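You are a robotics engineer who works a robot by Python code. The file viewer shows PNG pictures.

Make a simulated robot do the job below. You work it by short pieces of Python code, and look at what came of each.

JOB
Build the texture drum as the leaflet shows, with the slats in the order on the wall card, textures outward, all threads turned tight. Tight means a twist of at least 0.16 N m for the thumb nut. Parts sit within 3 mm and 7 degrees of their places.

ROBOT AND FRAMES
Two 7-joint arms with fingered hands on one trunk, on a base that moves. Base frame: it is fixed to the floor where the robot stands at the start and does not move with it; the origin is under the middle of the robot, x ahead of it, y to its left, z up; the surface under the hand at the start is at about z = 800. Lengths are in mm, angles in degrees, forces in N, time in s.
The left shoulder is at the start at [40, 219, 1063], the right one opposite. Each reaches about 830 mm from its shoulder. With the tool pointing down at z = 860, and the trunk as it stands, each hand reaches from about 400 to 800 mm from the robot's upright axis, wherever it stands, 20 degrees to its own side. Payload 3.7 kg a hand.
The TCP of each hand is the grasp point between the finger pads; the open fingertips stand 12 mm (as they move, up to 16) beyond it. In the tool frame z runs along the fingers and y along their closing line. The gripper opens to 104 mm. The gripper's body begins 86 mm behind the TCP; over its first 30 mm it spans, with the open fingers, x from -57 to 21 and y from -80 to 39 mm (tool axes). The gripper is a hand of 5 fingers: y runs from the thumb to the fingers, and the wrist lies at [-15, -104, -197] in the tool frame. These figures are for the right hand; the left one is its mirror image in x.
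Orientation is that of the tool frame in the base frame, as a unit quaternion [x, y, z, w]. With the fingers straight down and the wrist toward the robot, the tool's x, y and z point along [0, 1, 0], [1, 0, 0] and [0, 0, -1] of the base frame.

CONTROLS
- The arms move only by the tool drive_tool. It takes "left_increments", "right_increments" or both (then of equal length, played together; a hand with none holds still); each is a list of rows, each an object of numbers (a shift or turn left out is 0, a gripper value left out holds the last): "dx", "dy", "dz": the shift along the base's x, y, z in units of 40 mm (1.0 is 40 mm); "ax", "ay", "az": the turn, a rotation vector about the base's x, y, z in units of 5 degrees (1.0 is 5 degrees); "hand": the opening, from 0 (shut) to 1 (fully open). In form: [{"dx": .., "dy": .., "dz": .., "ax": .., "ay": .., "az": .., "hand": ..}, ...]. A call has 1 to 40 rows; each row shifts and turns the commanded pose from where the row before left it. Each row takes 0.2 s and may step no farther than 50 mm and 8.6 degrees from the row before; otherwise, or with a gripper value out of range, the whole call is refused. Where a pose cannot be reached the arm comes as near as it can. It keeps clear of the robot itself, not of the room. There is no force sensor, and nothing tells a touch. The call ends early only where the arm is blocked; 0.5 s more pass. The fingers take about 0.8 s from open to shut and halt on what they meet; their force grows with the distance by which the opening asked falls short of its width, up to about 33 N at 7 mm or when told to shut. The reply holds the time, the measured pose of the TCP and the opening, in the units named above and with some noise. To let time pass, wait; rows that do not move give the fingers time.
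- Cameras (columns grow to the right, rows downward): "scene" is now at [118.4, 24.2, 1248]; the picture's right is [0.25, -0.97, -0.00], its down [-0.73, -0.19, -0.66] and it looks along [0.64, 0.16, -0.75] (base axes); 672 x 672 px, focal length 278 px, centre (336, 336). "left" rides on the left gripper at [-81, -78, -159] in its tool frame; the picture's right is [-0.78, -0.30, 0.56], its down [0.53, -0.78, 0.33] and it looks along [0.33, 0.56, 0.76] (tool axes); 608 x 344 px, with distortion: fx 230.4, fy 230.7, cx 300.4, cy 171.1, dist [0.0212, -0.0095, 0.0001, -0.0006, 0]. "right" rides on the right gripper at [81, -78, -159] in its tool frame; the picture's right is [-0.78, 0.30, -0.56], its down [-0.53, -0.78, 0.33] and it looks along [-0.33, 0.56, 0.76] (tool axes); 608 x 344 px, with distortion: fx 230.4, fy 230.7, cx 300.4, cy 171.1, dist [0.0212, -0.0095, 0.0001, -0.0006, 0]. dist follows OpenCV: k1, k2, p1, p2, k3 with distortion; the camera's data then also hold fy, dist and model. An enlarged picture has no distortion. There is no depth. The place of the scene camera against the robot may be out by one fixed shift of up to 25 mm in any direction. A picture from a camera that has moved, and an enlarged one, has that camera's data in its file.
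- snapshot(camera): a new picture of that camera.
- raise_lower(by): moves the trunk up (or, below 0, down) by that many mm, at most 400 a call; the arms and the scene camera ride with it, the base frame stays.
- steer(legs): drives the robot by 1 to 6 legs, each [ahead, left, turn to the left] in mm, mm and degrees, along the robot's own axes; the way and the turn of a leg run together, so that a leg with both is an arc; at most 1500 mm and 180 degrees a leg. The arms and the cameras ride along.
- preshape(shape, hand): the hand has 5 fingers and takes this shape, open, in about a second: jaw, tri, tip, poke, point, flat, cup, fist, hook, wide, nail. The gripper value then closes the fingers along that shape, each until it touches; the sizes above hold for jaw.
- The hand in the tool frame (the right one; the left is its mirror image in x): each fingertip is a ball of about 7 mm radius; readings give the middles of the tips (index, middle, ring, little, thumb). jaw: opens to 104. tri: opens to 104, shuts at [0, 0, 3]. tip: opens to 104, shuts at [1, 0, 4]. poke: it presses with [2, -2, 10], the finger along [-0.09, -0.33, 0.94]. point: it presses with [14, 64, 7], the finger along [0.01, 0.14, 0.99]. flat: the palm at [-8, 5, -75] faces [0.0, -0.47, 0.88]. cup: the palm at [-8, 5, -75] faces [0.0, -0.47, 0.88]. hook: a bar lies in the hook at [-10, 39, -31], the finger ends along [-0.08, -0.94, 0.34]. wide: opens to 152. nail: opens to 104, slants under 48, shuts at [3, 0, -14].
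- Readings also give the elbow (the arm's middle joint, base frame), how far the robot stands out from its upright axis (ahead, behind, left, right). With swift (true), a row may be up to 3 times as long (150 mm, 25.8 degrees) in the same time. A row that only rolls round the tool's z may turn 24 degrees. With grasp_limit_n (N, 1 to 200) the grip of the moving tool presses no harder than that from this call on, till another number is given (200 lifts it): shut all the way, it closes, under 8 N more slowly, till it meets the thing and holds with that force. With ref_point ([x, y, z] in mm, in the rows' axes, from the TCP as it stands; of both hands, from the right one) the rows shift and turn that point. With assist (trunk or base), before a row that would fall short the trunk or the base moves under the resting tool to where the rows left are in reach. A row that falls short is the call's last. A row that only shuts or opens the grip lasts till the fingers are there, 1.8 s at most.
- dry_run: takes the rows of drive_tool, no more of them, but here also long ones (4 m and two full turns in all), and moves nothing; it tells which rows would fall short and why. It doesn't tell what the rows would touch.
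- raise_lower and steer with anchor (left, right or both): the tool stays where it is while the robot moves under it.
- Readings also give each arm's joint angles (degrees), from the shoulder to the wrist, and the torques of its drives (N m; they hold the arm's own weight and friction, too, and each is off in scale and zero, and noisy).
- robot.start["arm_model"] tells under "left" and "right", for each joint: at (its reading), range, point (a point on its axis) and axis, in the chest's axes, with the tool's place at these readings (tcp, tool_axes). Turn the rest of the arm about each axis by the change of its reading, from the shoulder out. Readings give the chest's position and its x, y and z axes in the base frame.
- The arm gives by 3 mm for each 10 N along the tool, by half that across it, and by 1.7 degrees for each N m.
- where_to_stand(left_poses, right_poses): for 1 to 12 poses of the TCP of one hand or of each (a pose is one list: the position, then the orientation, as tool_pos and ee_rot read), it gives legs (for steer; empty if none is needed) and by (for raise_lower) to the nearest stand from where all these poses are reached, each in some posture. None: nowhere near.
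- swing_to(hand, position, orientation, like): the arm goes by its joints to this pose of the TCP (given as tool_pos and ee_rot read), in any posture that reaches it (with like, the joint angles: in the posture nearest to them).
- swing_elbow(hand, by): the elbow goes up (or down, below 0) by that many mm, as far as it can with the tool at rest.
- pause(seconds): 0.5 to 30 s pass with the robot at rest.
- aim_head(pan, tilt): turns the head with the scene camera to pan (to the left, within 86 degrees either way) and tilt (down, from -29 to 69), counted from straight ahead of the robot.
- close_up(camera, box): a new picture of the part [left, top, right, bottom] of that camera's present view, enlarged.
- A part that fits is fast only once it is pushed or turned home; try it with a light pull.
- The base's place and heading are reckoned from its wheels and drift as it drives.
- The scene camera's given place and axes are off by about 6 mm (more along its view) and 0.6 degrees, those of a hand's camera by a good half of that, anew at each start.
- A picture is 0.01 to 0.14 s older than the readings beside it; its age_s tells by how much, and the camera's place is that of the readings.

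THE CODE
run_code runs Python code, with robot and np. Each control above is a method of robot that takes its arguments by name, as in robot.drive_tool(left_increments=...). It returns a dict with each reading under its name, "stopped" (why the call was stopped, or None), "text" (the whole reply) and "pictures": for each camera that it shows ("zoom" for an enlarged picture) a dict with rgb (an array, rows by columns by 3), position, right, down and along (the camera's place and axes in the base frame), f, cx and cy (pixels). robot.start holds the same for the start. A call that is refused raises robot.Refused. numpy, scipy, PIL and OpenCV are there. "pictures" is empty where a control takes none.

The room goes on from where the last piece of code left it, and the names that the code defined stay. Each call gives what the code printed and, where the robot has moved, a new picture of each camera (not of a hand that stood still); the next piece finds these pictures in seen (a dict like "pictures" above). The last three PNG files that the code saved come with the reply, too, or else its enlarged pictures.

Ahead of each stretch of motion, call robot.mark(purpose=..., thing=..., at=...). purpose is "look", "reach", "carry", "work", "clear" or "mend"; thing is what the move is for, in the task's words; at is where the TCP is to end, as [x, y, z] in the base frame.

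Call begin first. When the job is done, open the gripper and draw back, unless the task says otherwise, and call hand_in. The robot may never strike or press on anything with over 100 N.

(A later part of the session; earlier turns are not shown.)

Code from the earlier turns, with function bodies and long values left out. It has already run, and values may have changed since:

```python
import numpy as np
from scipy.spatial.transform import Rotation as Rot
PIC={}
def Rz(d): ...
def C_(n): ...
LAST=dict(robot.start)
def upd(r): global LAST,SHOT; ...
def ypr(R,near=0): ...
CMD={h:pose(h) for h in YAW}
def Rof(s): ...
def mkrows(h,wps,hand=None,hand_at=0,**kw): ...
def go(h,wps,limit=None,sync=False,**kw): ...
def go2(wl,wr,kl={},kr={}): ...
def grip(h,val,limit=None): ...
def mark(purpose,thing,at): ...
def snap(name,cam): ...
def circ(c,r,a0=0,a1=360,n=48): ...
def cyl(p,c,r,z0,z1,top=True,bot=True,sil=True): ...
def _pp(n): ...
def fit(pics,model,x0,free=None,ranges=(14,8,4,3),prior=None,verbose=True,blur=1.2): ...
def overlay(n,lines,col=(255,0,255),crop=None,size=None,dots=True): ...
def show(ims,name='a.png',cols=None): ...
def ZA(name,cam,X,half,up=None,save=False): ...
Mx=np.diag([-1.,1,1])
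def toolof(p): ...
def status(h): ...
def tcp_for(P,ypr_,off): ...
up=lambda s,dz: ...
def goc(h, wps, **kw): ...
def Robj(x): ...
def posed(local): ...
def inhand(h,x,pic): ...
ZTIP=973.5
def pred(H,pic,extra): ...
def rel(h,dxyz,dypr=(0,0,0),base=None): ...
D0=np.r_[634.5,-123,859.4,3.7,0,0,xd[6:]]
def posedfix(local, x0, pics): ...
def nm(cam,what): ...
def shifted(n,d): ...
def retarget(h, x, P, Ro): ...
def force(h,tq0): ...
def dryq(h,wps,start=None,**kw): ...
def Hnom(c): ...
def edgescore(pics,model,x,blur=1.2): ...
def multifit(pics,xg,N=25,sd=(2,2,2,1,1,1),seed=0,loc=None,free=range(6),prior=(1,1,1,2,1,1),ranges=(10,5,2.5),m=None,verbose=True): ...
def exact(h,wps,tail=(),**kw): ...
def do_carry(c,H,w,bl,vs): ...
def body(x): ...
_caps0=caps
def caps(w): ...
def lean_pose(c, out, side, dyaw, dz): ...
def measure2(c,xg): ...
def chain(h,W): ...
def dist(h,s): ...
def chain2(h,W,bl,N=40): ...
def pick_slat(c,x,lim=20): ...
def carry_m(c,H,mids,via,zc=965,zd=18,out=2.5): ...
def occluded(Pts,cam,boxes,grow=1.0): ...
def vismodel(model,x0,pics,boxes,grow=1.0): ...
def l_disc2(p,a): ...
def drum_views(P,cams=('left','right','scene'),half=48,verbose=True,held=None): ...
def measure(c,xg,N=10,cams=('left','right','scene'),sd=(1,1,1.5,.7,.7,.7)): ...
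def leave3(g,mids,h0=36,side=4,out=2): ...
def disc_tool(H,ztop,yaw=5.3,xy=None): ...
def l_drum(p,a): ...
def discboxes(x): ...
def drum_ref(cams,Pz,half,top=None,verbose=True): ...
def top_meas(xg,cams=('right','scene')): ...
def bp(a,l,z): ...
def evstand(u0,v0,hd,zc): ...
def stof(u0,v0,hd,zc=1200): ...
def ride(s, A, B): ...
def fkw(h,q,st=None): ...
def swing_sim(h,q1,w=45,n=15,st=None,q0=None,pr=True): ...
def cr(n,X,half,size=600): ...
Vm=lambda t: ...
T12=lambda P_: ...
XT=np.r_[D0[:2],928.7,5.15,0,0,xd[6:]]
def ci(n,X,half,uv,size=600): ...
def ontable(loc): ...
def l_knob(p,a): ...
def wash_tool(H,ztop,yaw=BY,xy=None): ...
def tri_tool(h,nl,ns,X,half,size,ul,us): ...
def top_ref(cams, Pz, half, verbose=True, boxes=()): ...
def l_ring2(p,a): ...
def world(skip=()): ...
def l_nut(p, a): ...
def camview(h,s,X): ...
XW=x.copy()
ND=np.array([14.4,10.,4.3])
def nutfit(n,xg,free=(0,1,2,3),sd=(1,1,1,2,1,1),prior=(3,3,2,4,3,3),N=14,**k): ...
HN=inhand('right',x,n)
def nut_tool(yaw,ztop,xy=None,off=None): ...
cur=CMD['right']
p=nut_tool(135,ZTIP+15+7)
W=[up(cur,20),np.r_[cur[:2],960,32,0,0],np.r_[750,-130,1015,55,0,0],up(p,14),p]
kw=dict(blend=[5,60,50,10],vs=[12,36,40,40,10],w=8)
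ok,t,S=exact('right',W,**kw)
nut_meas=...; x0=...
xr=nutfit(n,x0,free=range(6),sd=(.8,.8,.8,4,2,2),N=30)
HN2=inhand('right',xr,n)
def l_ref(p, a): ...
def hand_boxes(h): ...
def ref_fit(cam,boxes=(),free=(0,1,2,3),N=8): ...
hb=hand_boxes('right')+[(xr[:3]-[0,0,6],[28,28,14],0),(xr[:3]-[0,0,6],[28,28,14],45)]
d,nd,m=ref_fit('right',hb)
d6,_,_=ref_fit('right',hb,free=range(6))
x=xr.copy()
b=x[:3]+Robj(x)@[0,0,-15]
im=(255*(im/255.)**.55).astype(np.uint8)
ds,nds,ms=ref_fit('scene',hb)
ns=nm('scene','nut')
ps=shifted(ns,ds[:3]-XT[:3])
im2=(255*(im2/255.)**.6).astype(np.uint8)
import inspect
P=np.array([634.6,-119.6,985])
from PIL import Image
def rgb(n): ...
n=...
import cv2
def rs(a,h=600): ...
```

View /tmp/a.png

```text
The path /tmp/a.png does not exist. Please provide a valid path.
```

```python
import os
print(os.getcwd())
Image.fromarray(np.hstack([rs(rgb('Sz_n0'),700),rs(rgb('Lz_n0'),700)[:,250:-250]])).save('a.png')
Image.fromarray(rs(rgb('Rz_n0'),800)).save('b.png')
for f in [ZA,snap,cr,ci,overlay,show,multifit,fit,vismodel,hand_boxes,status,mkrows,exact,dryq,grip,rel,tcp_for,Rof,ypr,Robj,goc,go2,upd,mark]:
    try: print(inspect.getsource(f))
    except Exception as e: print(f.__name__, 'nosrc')
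```

```text
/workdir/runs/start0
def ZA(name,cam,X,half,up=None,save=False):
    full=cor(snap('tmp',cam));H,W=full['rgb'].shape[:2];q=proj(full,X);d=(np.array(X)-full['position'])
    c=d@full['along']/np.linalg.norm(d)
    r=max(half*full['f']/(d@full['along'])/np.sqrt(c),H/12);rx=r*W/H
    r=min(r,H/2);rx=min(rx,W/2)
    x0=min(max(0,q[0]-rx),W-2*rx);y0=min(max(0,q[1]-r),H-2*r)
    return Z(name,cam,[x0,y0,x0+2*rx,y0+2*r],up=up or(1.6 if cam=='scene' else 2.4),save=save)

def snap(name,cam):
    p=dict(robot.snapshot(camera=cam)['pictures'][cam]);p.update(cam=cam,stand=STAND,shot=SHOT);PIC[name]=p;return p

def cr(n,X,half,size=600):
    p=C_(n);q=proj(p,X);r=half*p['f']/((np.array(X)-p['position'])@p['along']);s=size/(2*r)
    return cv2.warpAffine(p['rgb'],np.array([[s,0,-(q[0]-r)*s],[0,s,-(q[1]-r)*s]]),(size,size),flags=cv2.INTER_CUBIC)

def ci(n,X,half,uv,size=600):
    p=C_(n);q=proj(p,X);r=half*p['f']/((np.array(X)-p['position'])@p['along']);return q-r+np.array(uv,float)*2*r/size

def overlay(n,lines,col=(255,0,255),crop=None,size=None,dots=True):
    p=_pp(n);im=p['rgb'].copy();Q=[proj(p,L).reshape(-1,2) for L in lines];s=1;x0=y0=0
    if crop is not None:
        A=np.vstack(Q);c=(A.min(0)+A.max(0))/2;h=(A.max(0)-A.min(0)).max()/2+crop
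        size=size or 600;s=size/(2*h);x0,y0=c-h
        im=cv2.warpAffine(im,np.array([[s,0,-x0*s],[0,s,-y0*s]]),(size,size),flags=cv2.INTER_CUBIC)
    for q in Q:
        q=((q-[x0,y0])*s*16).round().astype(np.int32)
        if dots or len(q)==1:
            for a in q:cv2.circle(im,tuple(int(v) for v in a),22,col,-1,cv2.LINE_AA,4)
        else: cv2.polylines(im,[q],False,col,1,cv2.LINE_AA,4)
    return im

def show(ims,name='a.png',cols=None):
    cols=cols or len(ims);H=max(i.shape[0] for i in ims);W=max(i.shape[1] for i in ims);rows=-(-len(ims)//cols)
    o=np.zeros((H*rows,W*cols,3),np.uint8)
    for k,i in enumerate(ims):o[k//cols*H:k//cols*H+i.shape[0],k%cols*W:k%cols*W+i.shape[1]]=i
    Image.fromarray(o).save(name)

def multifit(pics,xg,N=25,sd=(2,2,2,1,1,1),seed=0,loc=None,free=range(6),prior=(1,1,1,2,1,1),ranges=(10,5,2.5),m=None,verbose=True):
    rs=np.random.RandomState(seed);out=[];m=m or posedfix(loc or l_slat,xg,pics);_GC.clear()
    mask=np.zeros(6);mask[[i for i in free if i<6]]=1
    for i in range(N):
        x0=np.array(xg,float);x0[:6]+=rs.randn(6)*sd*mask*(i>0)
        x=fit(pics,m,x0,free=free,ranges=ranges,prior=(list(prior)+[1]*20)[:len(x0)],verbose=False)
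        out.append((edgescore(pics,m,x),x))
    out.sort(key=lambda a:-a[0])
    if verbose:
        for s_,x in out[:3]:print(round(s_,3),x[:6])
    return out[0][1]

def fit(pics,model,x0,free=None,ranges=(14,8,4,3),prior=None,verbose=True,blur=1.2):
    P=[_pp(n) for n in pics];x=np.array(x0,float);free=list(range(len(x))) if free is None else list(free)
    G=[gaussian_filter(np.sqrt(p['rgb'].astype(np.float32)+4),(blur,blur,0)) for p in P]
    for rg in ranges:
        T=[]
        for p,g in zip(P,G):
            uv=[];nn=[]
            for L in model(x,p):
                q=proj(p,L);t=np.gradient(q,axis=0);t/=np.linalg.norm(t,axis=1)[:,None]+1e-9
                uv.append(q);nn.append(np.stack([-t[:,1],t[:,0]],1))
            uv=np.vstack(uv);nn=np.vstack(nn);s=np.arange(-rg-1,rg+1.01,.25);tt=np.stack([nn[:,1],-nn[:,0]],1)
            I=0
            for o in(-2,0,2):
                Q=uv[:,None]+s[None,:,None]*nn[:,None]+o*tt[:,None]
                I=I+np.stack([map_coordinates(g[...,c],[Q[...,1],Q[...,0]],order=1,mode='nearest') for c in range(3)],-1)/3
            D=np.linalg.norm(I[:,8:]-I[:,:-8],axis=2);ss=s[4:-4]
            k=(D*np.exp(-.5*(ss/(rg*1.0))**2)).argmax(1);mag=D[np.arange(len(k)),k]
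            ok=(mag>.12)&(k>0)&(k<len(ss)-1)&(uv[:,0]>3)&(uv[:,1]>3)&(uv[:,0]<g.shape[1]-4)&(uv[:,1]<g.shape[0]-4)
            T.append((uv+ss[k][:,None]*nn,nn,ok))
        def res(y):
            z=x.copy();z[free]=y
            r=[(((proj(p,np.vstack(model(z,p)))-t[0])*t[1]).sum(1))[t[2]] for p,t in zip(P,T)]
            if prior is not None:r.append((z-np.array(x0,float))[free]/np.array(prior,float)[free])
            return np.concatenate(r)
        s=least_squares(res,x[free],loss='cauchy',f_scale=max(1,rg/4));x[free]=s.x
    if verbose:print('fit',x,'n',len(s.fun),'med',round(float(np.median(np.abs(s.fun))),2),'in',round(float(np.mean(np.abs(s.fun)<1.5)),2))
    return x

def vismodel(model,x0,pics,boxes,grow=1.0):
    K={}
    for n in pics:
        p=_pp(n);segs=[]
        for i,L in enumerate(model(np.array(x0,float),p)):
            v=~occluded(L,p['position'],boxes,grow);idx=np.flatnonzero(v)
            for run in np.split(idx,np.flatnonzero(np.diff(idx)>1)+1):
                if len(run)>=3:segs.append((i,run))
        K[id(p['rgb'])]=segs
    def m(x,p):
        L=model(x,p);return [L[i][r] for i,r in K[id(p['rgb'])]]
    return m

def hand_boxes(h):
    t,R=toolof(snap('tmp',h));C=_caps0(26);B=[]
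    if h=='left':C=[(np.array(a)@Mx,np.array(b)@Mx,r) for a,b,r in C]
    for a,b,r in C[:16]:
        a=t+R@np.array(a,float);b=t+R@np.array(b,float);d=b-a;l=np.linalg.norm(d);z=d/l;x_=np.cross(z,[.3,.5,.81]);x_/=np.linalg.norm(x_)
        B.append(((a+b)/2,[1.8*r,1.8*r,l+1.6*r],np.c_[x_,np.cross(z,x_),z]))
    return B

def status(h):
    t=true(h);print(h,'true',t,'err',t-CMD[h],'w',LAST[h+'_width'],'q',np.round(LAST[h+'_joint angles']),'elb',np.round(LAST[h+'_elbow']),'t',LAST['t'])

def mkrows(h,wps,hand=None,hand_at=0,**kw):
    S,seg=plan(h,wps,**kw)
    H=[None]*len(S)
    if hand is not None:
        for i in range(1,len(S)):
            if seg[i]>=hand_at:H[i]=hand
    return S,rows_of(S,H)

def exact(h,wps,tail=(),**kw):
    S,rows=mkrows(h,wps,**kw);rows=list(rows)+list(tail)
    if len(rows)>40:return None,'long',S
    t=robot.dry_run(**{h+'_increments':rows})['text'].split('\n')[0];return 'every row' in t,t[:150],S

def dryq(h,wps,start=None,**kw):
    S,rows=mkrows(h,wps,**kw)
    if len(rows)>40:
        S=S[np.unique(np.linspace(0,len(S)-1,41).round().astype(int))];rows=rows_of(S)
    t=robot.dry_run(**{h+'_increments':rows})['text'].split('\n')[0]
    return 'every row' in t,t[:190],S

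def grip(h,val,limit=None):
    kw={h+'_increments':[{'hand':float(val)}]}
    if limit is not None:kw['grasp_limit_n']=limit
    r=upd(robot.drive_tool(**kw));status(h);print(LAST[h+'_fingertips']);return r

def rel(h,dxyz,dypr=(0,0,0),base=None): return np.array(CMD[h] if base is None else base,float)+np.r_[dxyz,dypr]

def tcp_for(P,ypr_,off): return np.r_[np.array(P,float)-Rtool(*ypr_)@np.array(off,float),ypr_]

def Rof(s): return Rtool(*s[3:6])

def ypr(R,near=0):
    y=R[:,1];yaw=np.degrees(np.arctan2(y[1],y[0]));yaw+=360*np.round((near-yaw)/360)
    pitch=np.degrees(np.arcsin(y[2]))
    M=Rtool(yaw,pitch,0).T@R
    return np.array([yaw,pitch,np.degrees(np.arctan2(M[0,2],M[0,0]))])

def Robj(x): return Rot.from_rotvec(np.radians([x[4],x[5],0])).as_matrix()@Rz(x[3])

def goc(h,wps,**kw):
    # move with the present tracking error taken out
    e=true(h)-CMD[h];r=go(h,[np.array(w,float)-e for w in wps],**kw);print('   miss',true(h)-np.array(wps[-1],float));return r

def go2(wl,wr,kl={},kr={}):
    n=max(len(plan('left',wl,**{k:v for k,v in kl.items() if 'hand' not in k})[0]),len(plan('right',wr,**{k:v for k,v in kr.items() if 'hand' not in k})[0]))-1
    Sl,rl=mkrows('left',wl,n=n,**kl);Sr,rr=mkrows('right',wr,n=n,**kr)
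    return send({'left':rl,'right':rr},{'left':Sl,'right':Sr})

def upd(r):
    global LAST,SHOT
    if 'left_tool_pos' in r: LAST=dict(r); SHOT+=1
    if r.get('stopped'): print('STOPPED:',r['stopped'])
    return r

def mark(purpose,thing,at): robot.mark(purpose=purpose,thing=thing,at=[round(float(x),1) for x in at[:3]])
at 287 s; pictures: a.png, b.png
```

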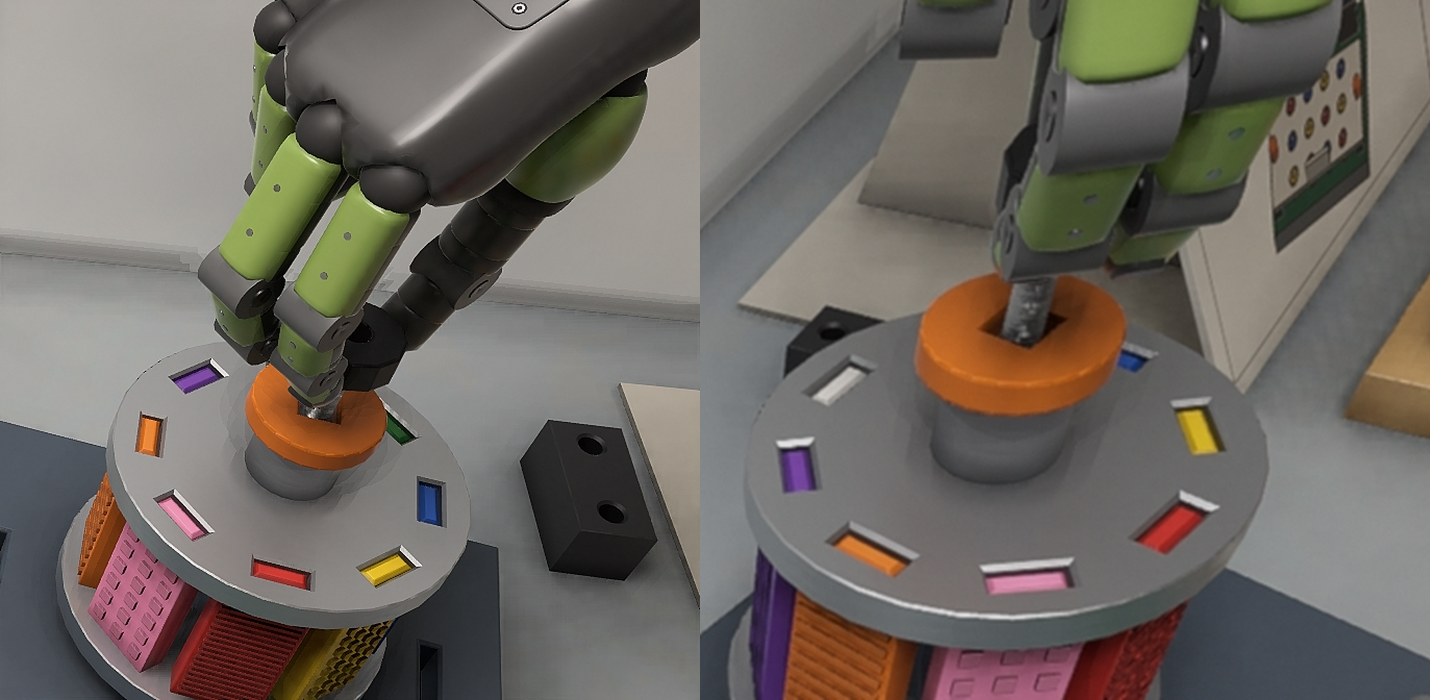

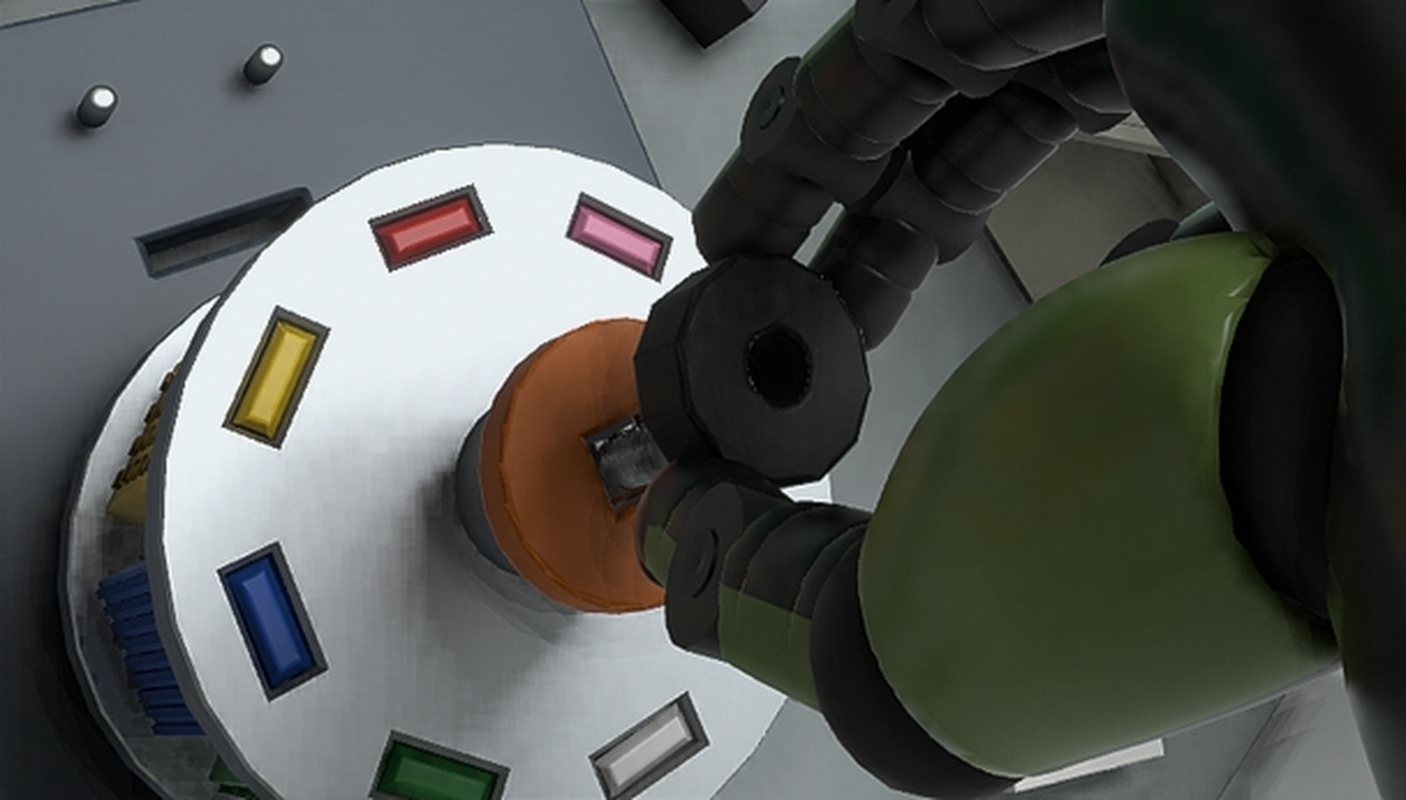

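```python
xc=x.copy(); xc[0]+=0.3
s=retarget('right',xc,[634.6,-119.6,991.2],Rz(x[3])); print(s)
ok,t,S=exact('right',[s],v=6); print(ok,t,len(S))
mark('carry','thumb nut',s)
r=go('right',[s],v=6)
TQ0=np.array(LAST['right_joint torques'])
def nut_now(img=True,name='a.png'):
    B=hand_boxes('right')
    t,R=toolof(snap('tmp','right')); Pn=t+R@HN2[0]
    d,nd,m=ref_fit('right',B+[(Pn-[0,0,6],[32,32,18],0)])
    sh=d[:3]-XT[:3]
    n=nm('right','nut');ZA(n,'right',Pn,32)
    Rn=R@HN2[1]; rv=np.degrees(Rot.from_matrix(Rn@Rz(np.degrees(np.arctan2(Rn[1,0],Rn[0,0]))).T).as_rotvec())
    xg=np.r_[Pn,np.degrees(np.arctan2(Rn[1,0],Rn[0,0])),rv[:2],ND]
    xf=nutfit(n,xg,free=range(6),sd=(.7,.7,.7,2,1,1),N=10,verbose=False)
    print('cam off',sh.round(2),'yaw',round(d[3]-XT[3],2),'score',round(edgescore([nd],m,d),2))
    for lab,xx in(('pred',xg),('fit',xf)):
        y=xx.copy();y[:3]-=sh;b=y[:3]+Robj(y)@[0,0,-15];print(lab,'top-shaft',(y[:2]-D0[:2]).round(2),'ztop',round(y[2],2),'bottom-shaft',(b[:2]-D0[:2]).round(2),'yaw',round(y[3],1),'tilt',y[4:6].round(1))
    if img:show([overlay(nd,m(d,_pp(nd)),crop=20,size=700),overlay(n,posed(l_nut)(xf,_pp(n))+[circ(np.r_[D0[:2],ZTIP]+sh,3.1,n=16)],crop=60,size=700)],name)
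    y=xf.copy();y[:3]-=sh
    return y,sh,n
y,sh,n=nut_now()
```

```text
[ 638.29 -120.09  987.56  135.01    0.68   -2.17]
True every row is in reach 3
right true [ 637.45 -117.96  988.87  134.75    0.49   -1.97] err [-0.84  2.13  1.31 -0.26 -0.18  0.2 ] w 22.5 q [  71.   24.  -53.   63.  100. -105.  -86.] elb [ 483. -354. 1118.] t 287.3
cam off [ 2.71  0.21 -0.56] yaw -0.02 score 1.13
pred top-shaft [0.91 0.04] ztop 991.87 bottom-shaft [ 0.89 -0.  ] yaw 106.0 tilt [-0.2  0.1]
fit top-shaft [0.8  0.01] ztop 992.43 bottom-shaft [ 1.23 -1.2 ] yaw 105.6 tilt [-4.6 -1.7]
at 287 s; pictures: scene, right, a.png
```

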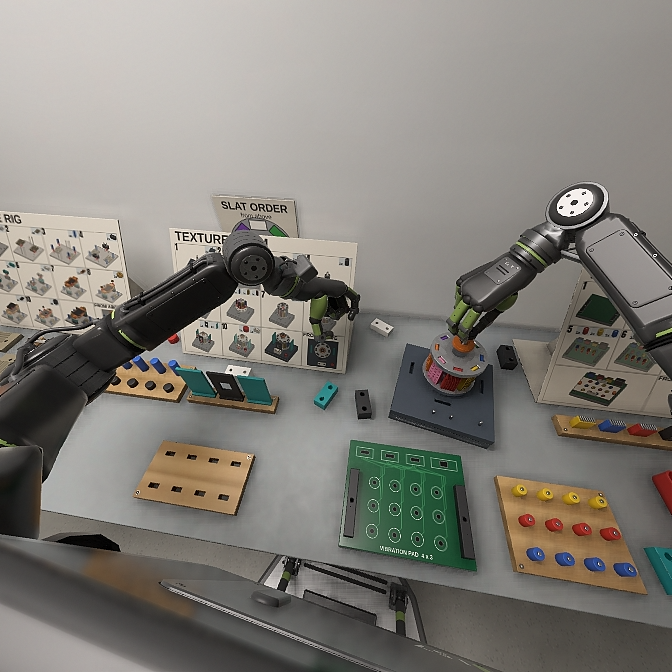

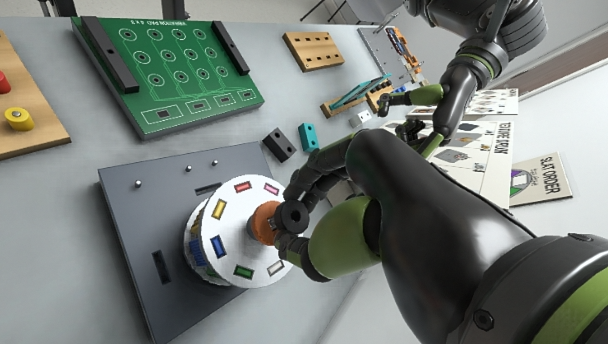

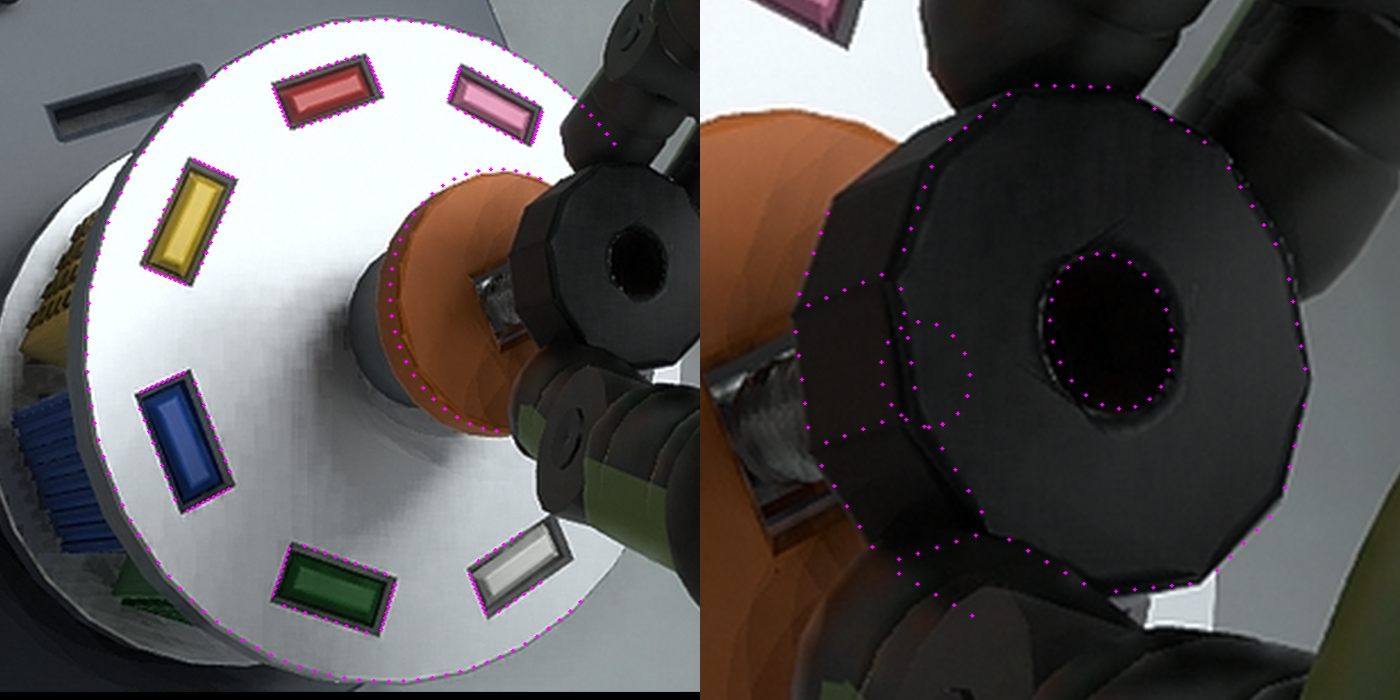

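```python
xg=y.copy();xg[4:6]=0
V,x3=nut_meas(xg,cams=('right','scene'),free=(0,1,2,3),sd=(1,1,1,2,0,0))
ZA('Lz_n1','left',P,40)
Vl=top_ref(('left',),[634.6,-119.6,980],32,verbose=True,boxes=[([*D0[:2],954],[38,38,8],0),([*D0[:2],954],[38,38,8],45)])
show([overlay(Vl['left'],posed(l_nut)(x3,_pp(Vl['left']))+[circ(np.r_[D0[:2],ZTIP],3.1,n=16),circ(XW[:3],20,n=40)],crop=60,size=700),cr(V['scene'],[634.6,-119.6,975],32,700)],'b.png')
```

```text
0.681 [ 635.44 -119.    991.12  106.93    0.      0.  ]
0.68 [ 635.44 -119.02  991.15  106.96    0.      0.  ]
0.68 [ 635.44 -119.    991.14  107.1     0.      0.  ]
{'right': array([ 2.7,  0.2, -0.6]), 'scene': array([-0.3,  0. ,  1. ])}
collar bottom - shaft [0.84 0.6 ] z 976.12 top 991.12 yaw 106.9 tilt [0. 0.]
left ref [ 1.47 -0.14  0.15] 5.13 score 1.0
Traceback (most recent call last):
  File "code191", line 5, in <module>
    show([overlay(Vl['left'],posed(l_nut)(x3,_pp(Vl['left']))+[circ(np.r_[D0[:2],ZTIP],3.1,n=16),circ(XW[:3],20,n=40)],crop=60,size=700),cr(V['scene'],[634.6,-119.6,975],32,700)],'b.png')
                                                                                                                                         ~~^^^^^^^^^^^^^^^^^^^^^^^^^^^^^^^^^^^^^^
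  File "code158", line 4, in cr
    p=C_(n);q=proj(p,X);r=half*p['f']/((np.array(X)-p['position'])@p['along']);s=size/(2*r)
  File "code11", line 27, in C_
    def C_(n): return cor(PIC[n])
                          ~~~^^^
TypeError: unhashable type: 'dict'
at 287 s; pictures: a.png
```

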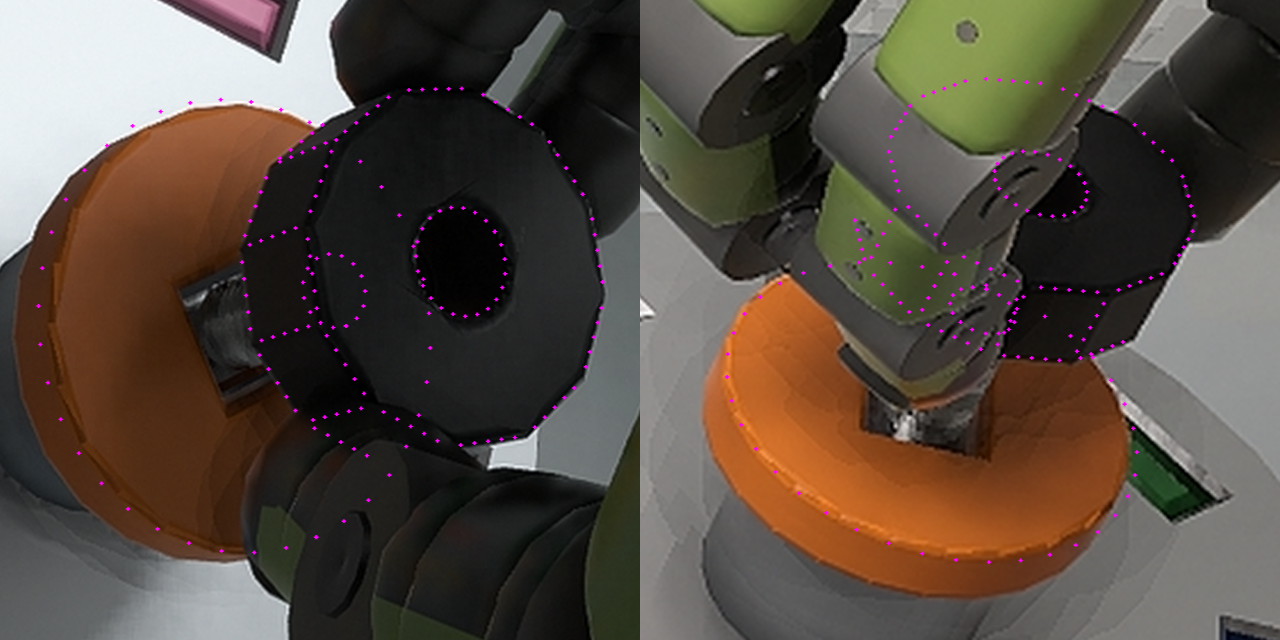

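```python
s1=rel('right',[-0.8,-0.25,-1.5]); s2=rel('right',[-0.8,-0.25,-5.0])
mark('carry','thumb nut',s2)
TQ0=np.array(LAST['right_joint torques'])
r=go('right',[s1,s2],v=2,blend=0.5)
print('F',force('right',TQ0))
y,sh,n=nut_now()
```

```text
right true [ 636.07 -118.49  985.69  134.71    0.5    -2.11] err [-1.42  1.84  3.13 -0.3  -0.17  0.07] w 22.3 q [  70.   25.  -53.   64.   99. -104.  -86.] elb [ 481. -352. 1116.] t 288.7
F [2.51 0.87 0.74]
cam off [ 3.03 -0.03  1.44] yaw -0.06 score 1.13
pred top-shaft [-0.8  -0.25] ztop 986.69 bottom-shaft [-0.79 -0.27] yaw 105.9 tilt [-0.1 -0. ]
fit top-shaft [-0.88 -0.38] ztop 986.89 bottom-shaft [-0.18 -1.3 ] yaw 106.0 tilt [-3.5 -2.7]
at 289 s; pictures: scene, right, a.png
```

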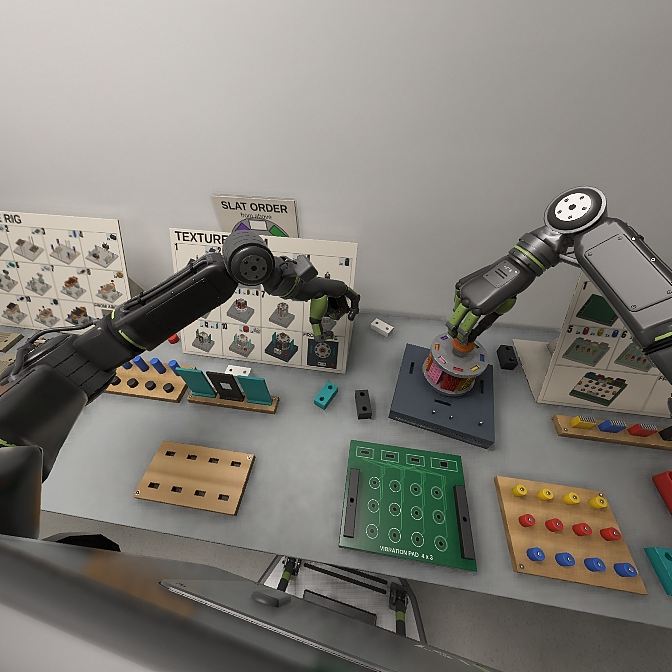

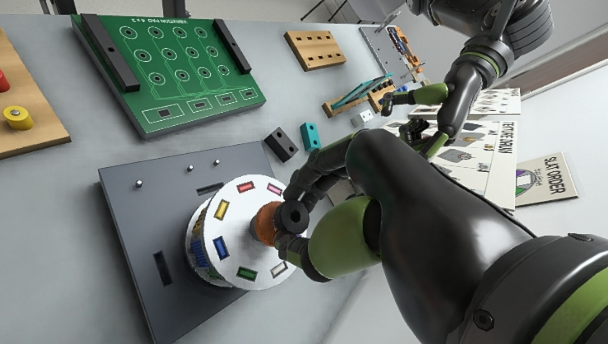

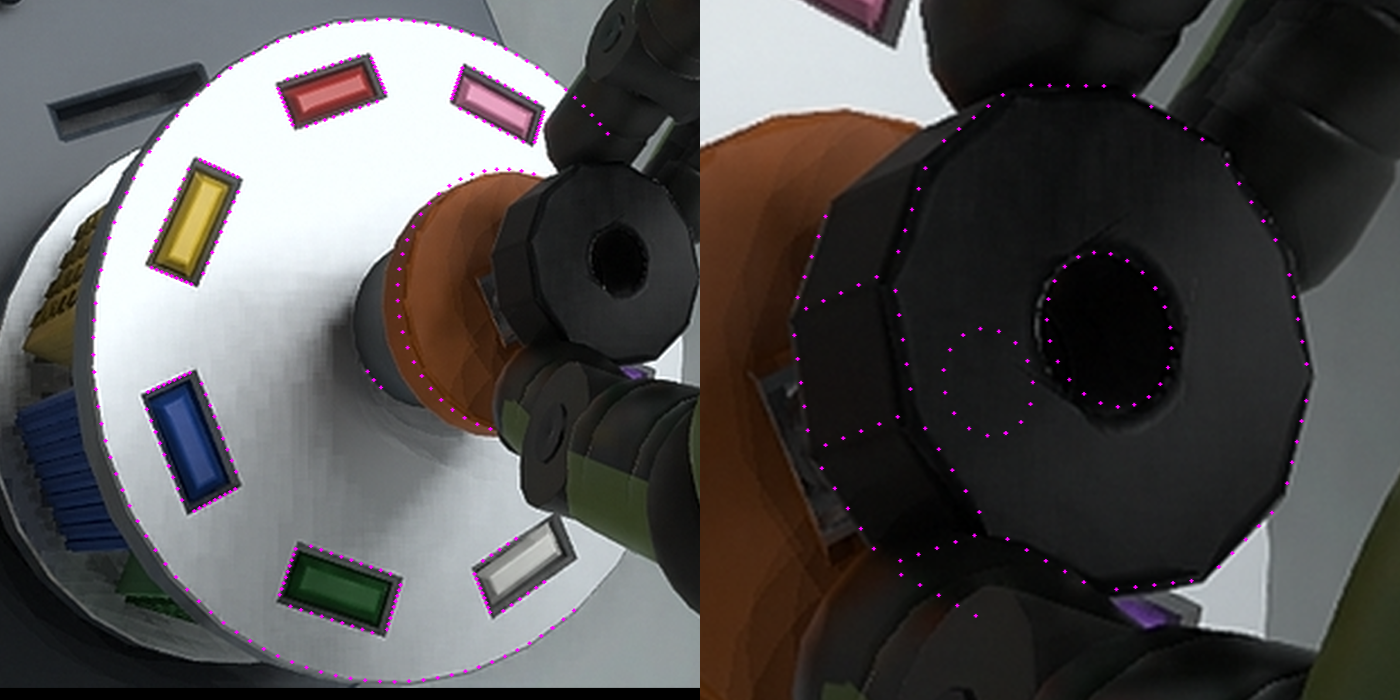

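```python
s2=rel('right',[0.5,0.1,-3.0])
r=go('right',[s2],v=2)
print('F',force('right',TQ0))
y,sh,n=nut_now()
```

```text
right true [ 636.37 -117.36  981.25  134.76    0.51   -2.01] err [-1.63  2.87  1.68 -0.25 -0.17  0.17] w 21.8 q [  70.   25.  -53.   64.   99. -104.  -87.] elb [ 480. -354. 1113.] t 289.3
F [ 1.38 -0.35  1.34]
cam off [3.15 0.96 0.76] yaw -0.05 score 1.13
pred top-shaft [-0.61 -0.11] ztop 982.92 bottom-shaft [-0.63 -0.15] yaw 106.0 tilt [-0.1  0.1]
fit top-shaft [-0.52 -0.68] ztop 983.14 bottom-shaft [-0.25 -0.74] yaw 106.7 tilt [-0.2 -1. ]
at 289 s; pictures: scene, right, a.png
```

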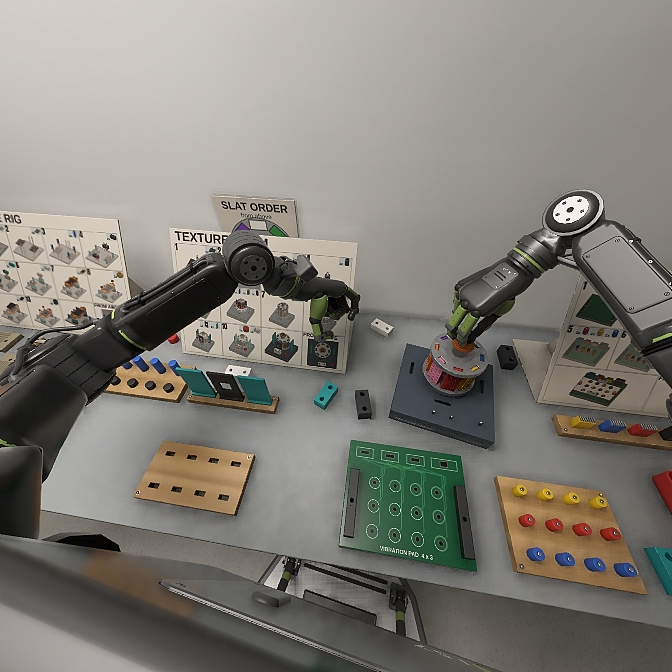

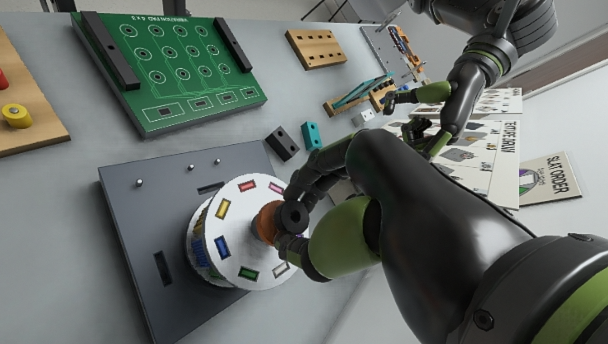

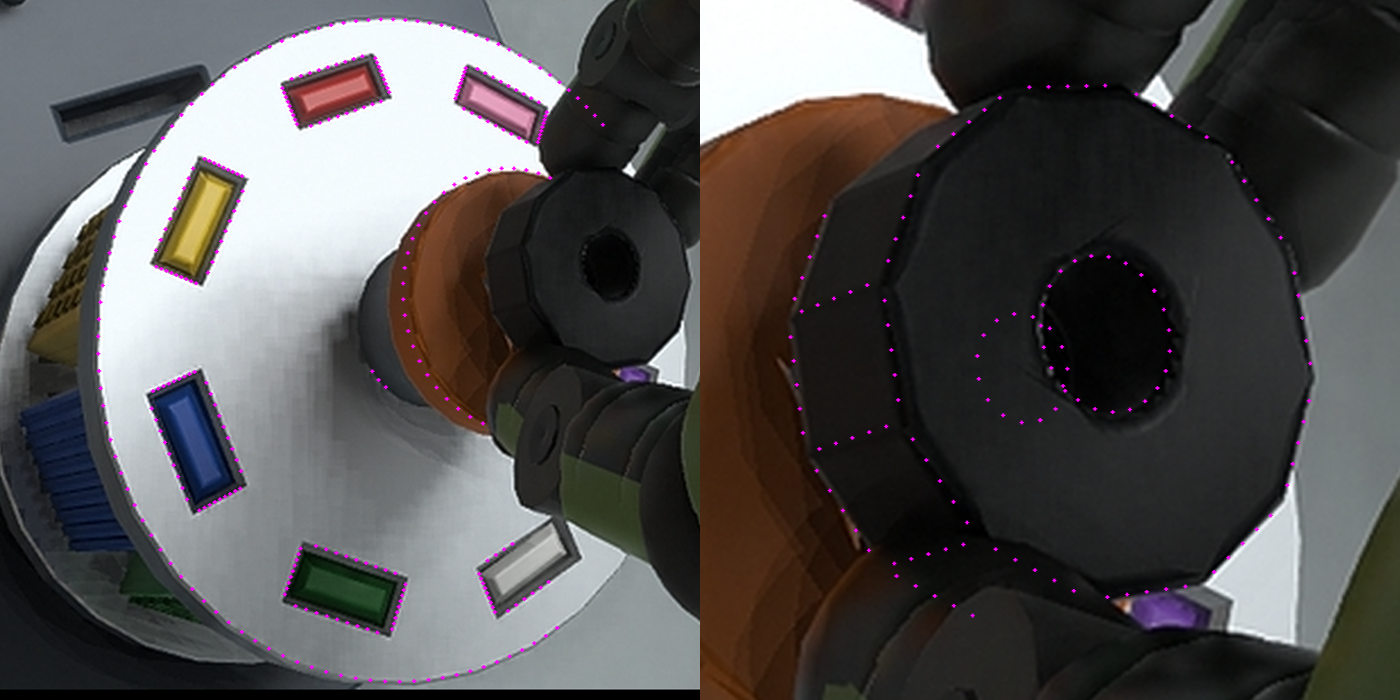

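```python
s2=rel('right',[0.3,0.2,-3.5])
r=go('right',[s2],v=2)
print('F',force('right',TQ0))
y,sh,n=nut_now()
```

```text
right true [ 636.89 -118.25  977.81  134.75    0.49   -1.94] err [-1.4   1.79  1.74 -0.26 -0.19  0.24] w 21.8 q [  70.   24.  -53.   64.   99. -104.  -87.] elb [ 479. -353. 1110.] t 289.9
F [ 0.03 -0.92  3.69]
cam off [ 2.93 -0.11  0.49] yaw -0.02 score 1.12
pred top-shaft [0.13 0.08] ztop 979.75 bottom-shaft [0.1  0.03] yaw 106.0 tilt [-0.2  0.1]
fit top-shaft [ 0.27 -0.49] ztop 979.99 bottom-shaft [ 0.33 -0.56] yaw 106.7 tilt [-0.3 -0.3]
at 290 s; pictures: scene, right, a.png
```

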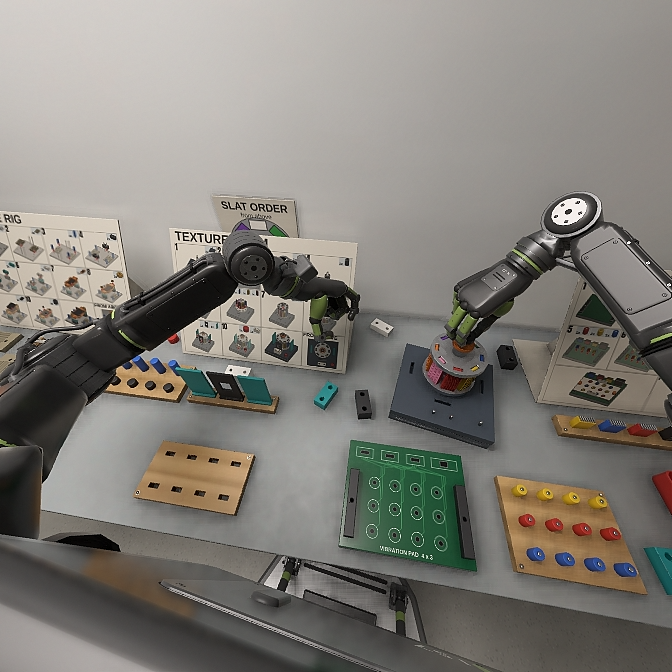

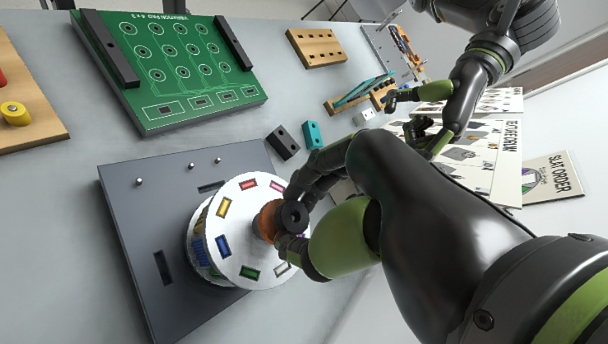

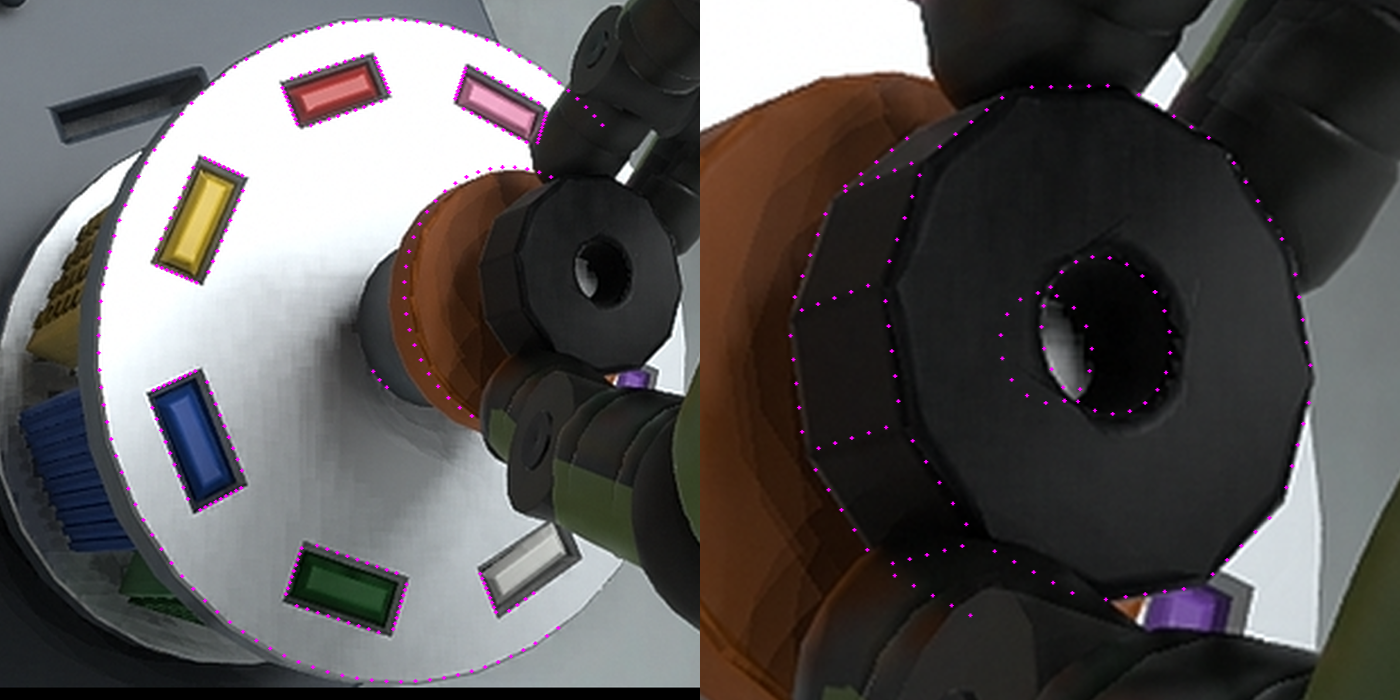

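```python
s2=rel('right',[0,0,-2.0])
r=go('right',[s2],v=2)
print('F',force('right',TQ0))
y,sh,n=nut_now()
```

```text
right true [ 636.93 -118.22  977.53  134.76    0.48   -1.96] err [-1.36  1.82  3.46 -0.25 -0.2   0.21] w 21.8 q [  70.   24.  -53.   64.   99. -104.  -87.] elb [ 479. -353. 1110.] t 290.3
F [ 0.2  -1.17  5.64]
cam off [ 3.   -0.14  0.42] yaw -0.02 score 1.12
pred top-shaft [0.1  0.14] ztop 979.55 bottom-shaft [0.08 0.09] yaw 106.0 tilt [-0.2  0.1]
fit top-shaft [ 0.27 -0.51] ztop 980.06 bottom-shaft [ 0.29 -0.55] yaw 106.9 tilt [-0.1 -0.1]
at 290 s; pictures: scene, a.png
```

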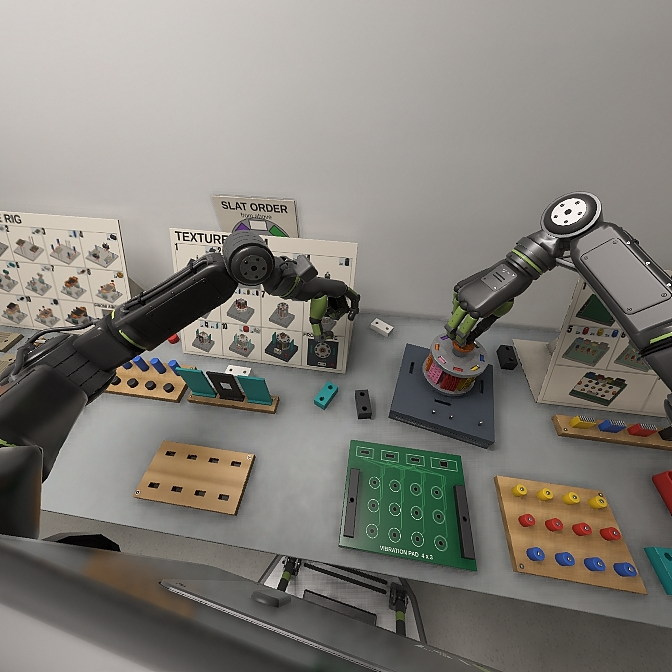

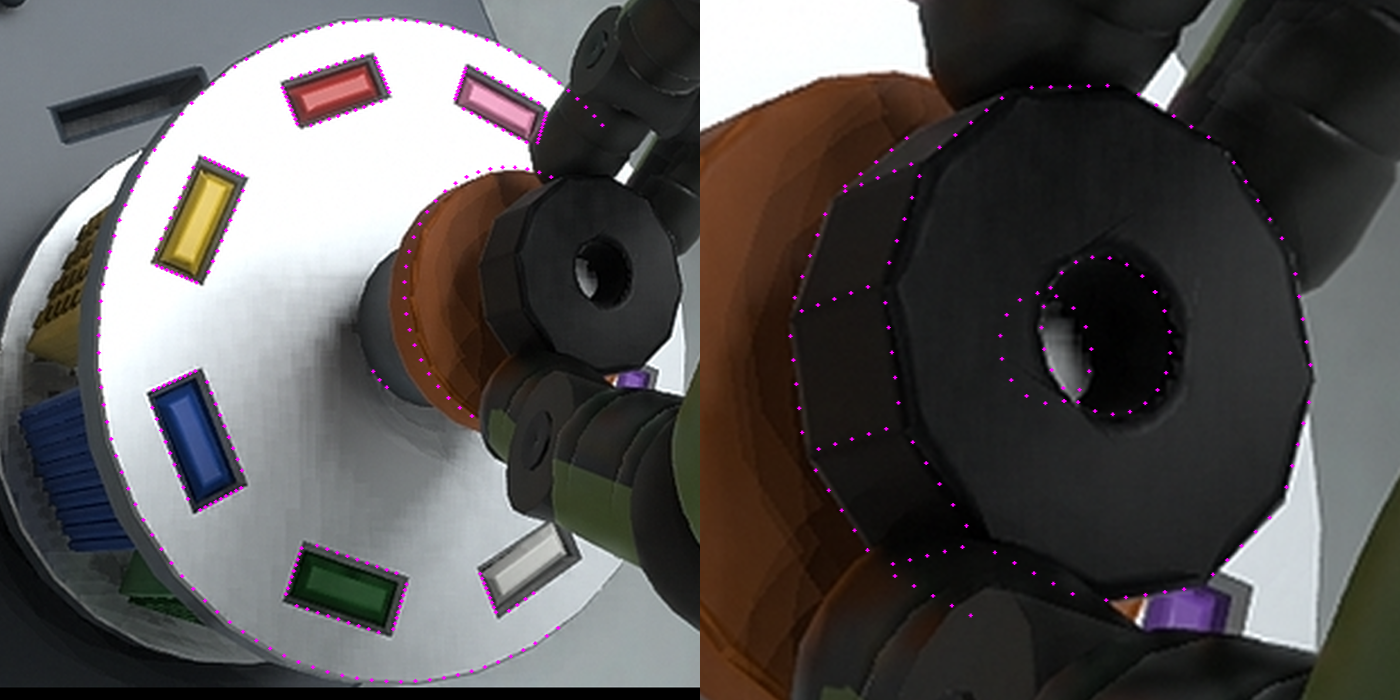

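```python
S_start=CMD['right'].copy()
AX0=S_start[:3]+Rof(S_start)@HN2[0]     # nut top centre in commanded coordinates
print(AX0)
def nut_pose(yaw,ax,pr=None,off=None):
    pr=S_start[4:6] if pr is None else pr
    return tcp_for(ax,(yaw,pr[0],pr[1]),HN2[0] if off is None else off)
def turn_to(yaw,ax,w=7.5,step=15,**kw):
    s0=CMD['right'];a0=s0[:3]+Rof(s0)@HN2[0];n=max(1,int(np.ceil(abs(yaw-s0[3])/step)))
    W=[nut_pose(s0[3]+(yaw-s0[3])*k/n,a0+(np.array(ax)-a0)*k/n) for k in range(1,n+1)]
    return W
LOG=[(135,AX0.copy(),np.array([0.1,0.14,979.55]))]
W=turn_to(90,AX0+[0,0,0])
ok,t,S=exact('right',W,blend=0.1); print(ok,t,len(S))
mark('work','thumb nut',W[-1])
r=go('right',W,blend=0.1)
y,sh,n=nut_now()
print(LAST['right_fingertips'])
```

```text
[ 639.07 -121.43  976.49]
True every row is in reach 9
right true [ 637.33 -118.06  977.84   90.16    0.51   -2.13] err [-2.18  1.84  3.78  0.16 -0.16  0.04] w 21.9 q [ 61.  37. -50.  89.  88. -79. -41.] elb [ 444. -422. 1085.] t 292.2
cam off [ 2.2  -0.48  1.27] yaw -0.02 score 1.14
pred top-shaft [0.09 0.49] ztop 979.01 bottom-shaft [0.09 0.48] yaw 61.4 tilt [-0.  0.]
fit top-shaft [-0.2  -0.16] ztop 979.77 bottom-shaft [-0.4  -0.36] yaw 61.0 tilt [-0.8  0.8]
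[[8.1, 17.1, 3.4], [-7.7, 15.5, 2.6], [-24.7, -4.4, -66.9], [-36.7, -4.9, -71.4], [0.6, -18.8, 3.0]]
at 292 s; pictures: scene, right, a.png
```

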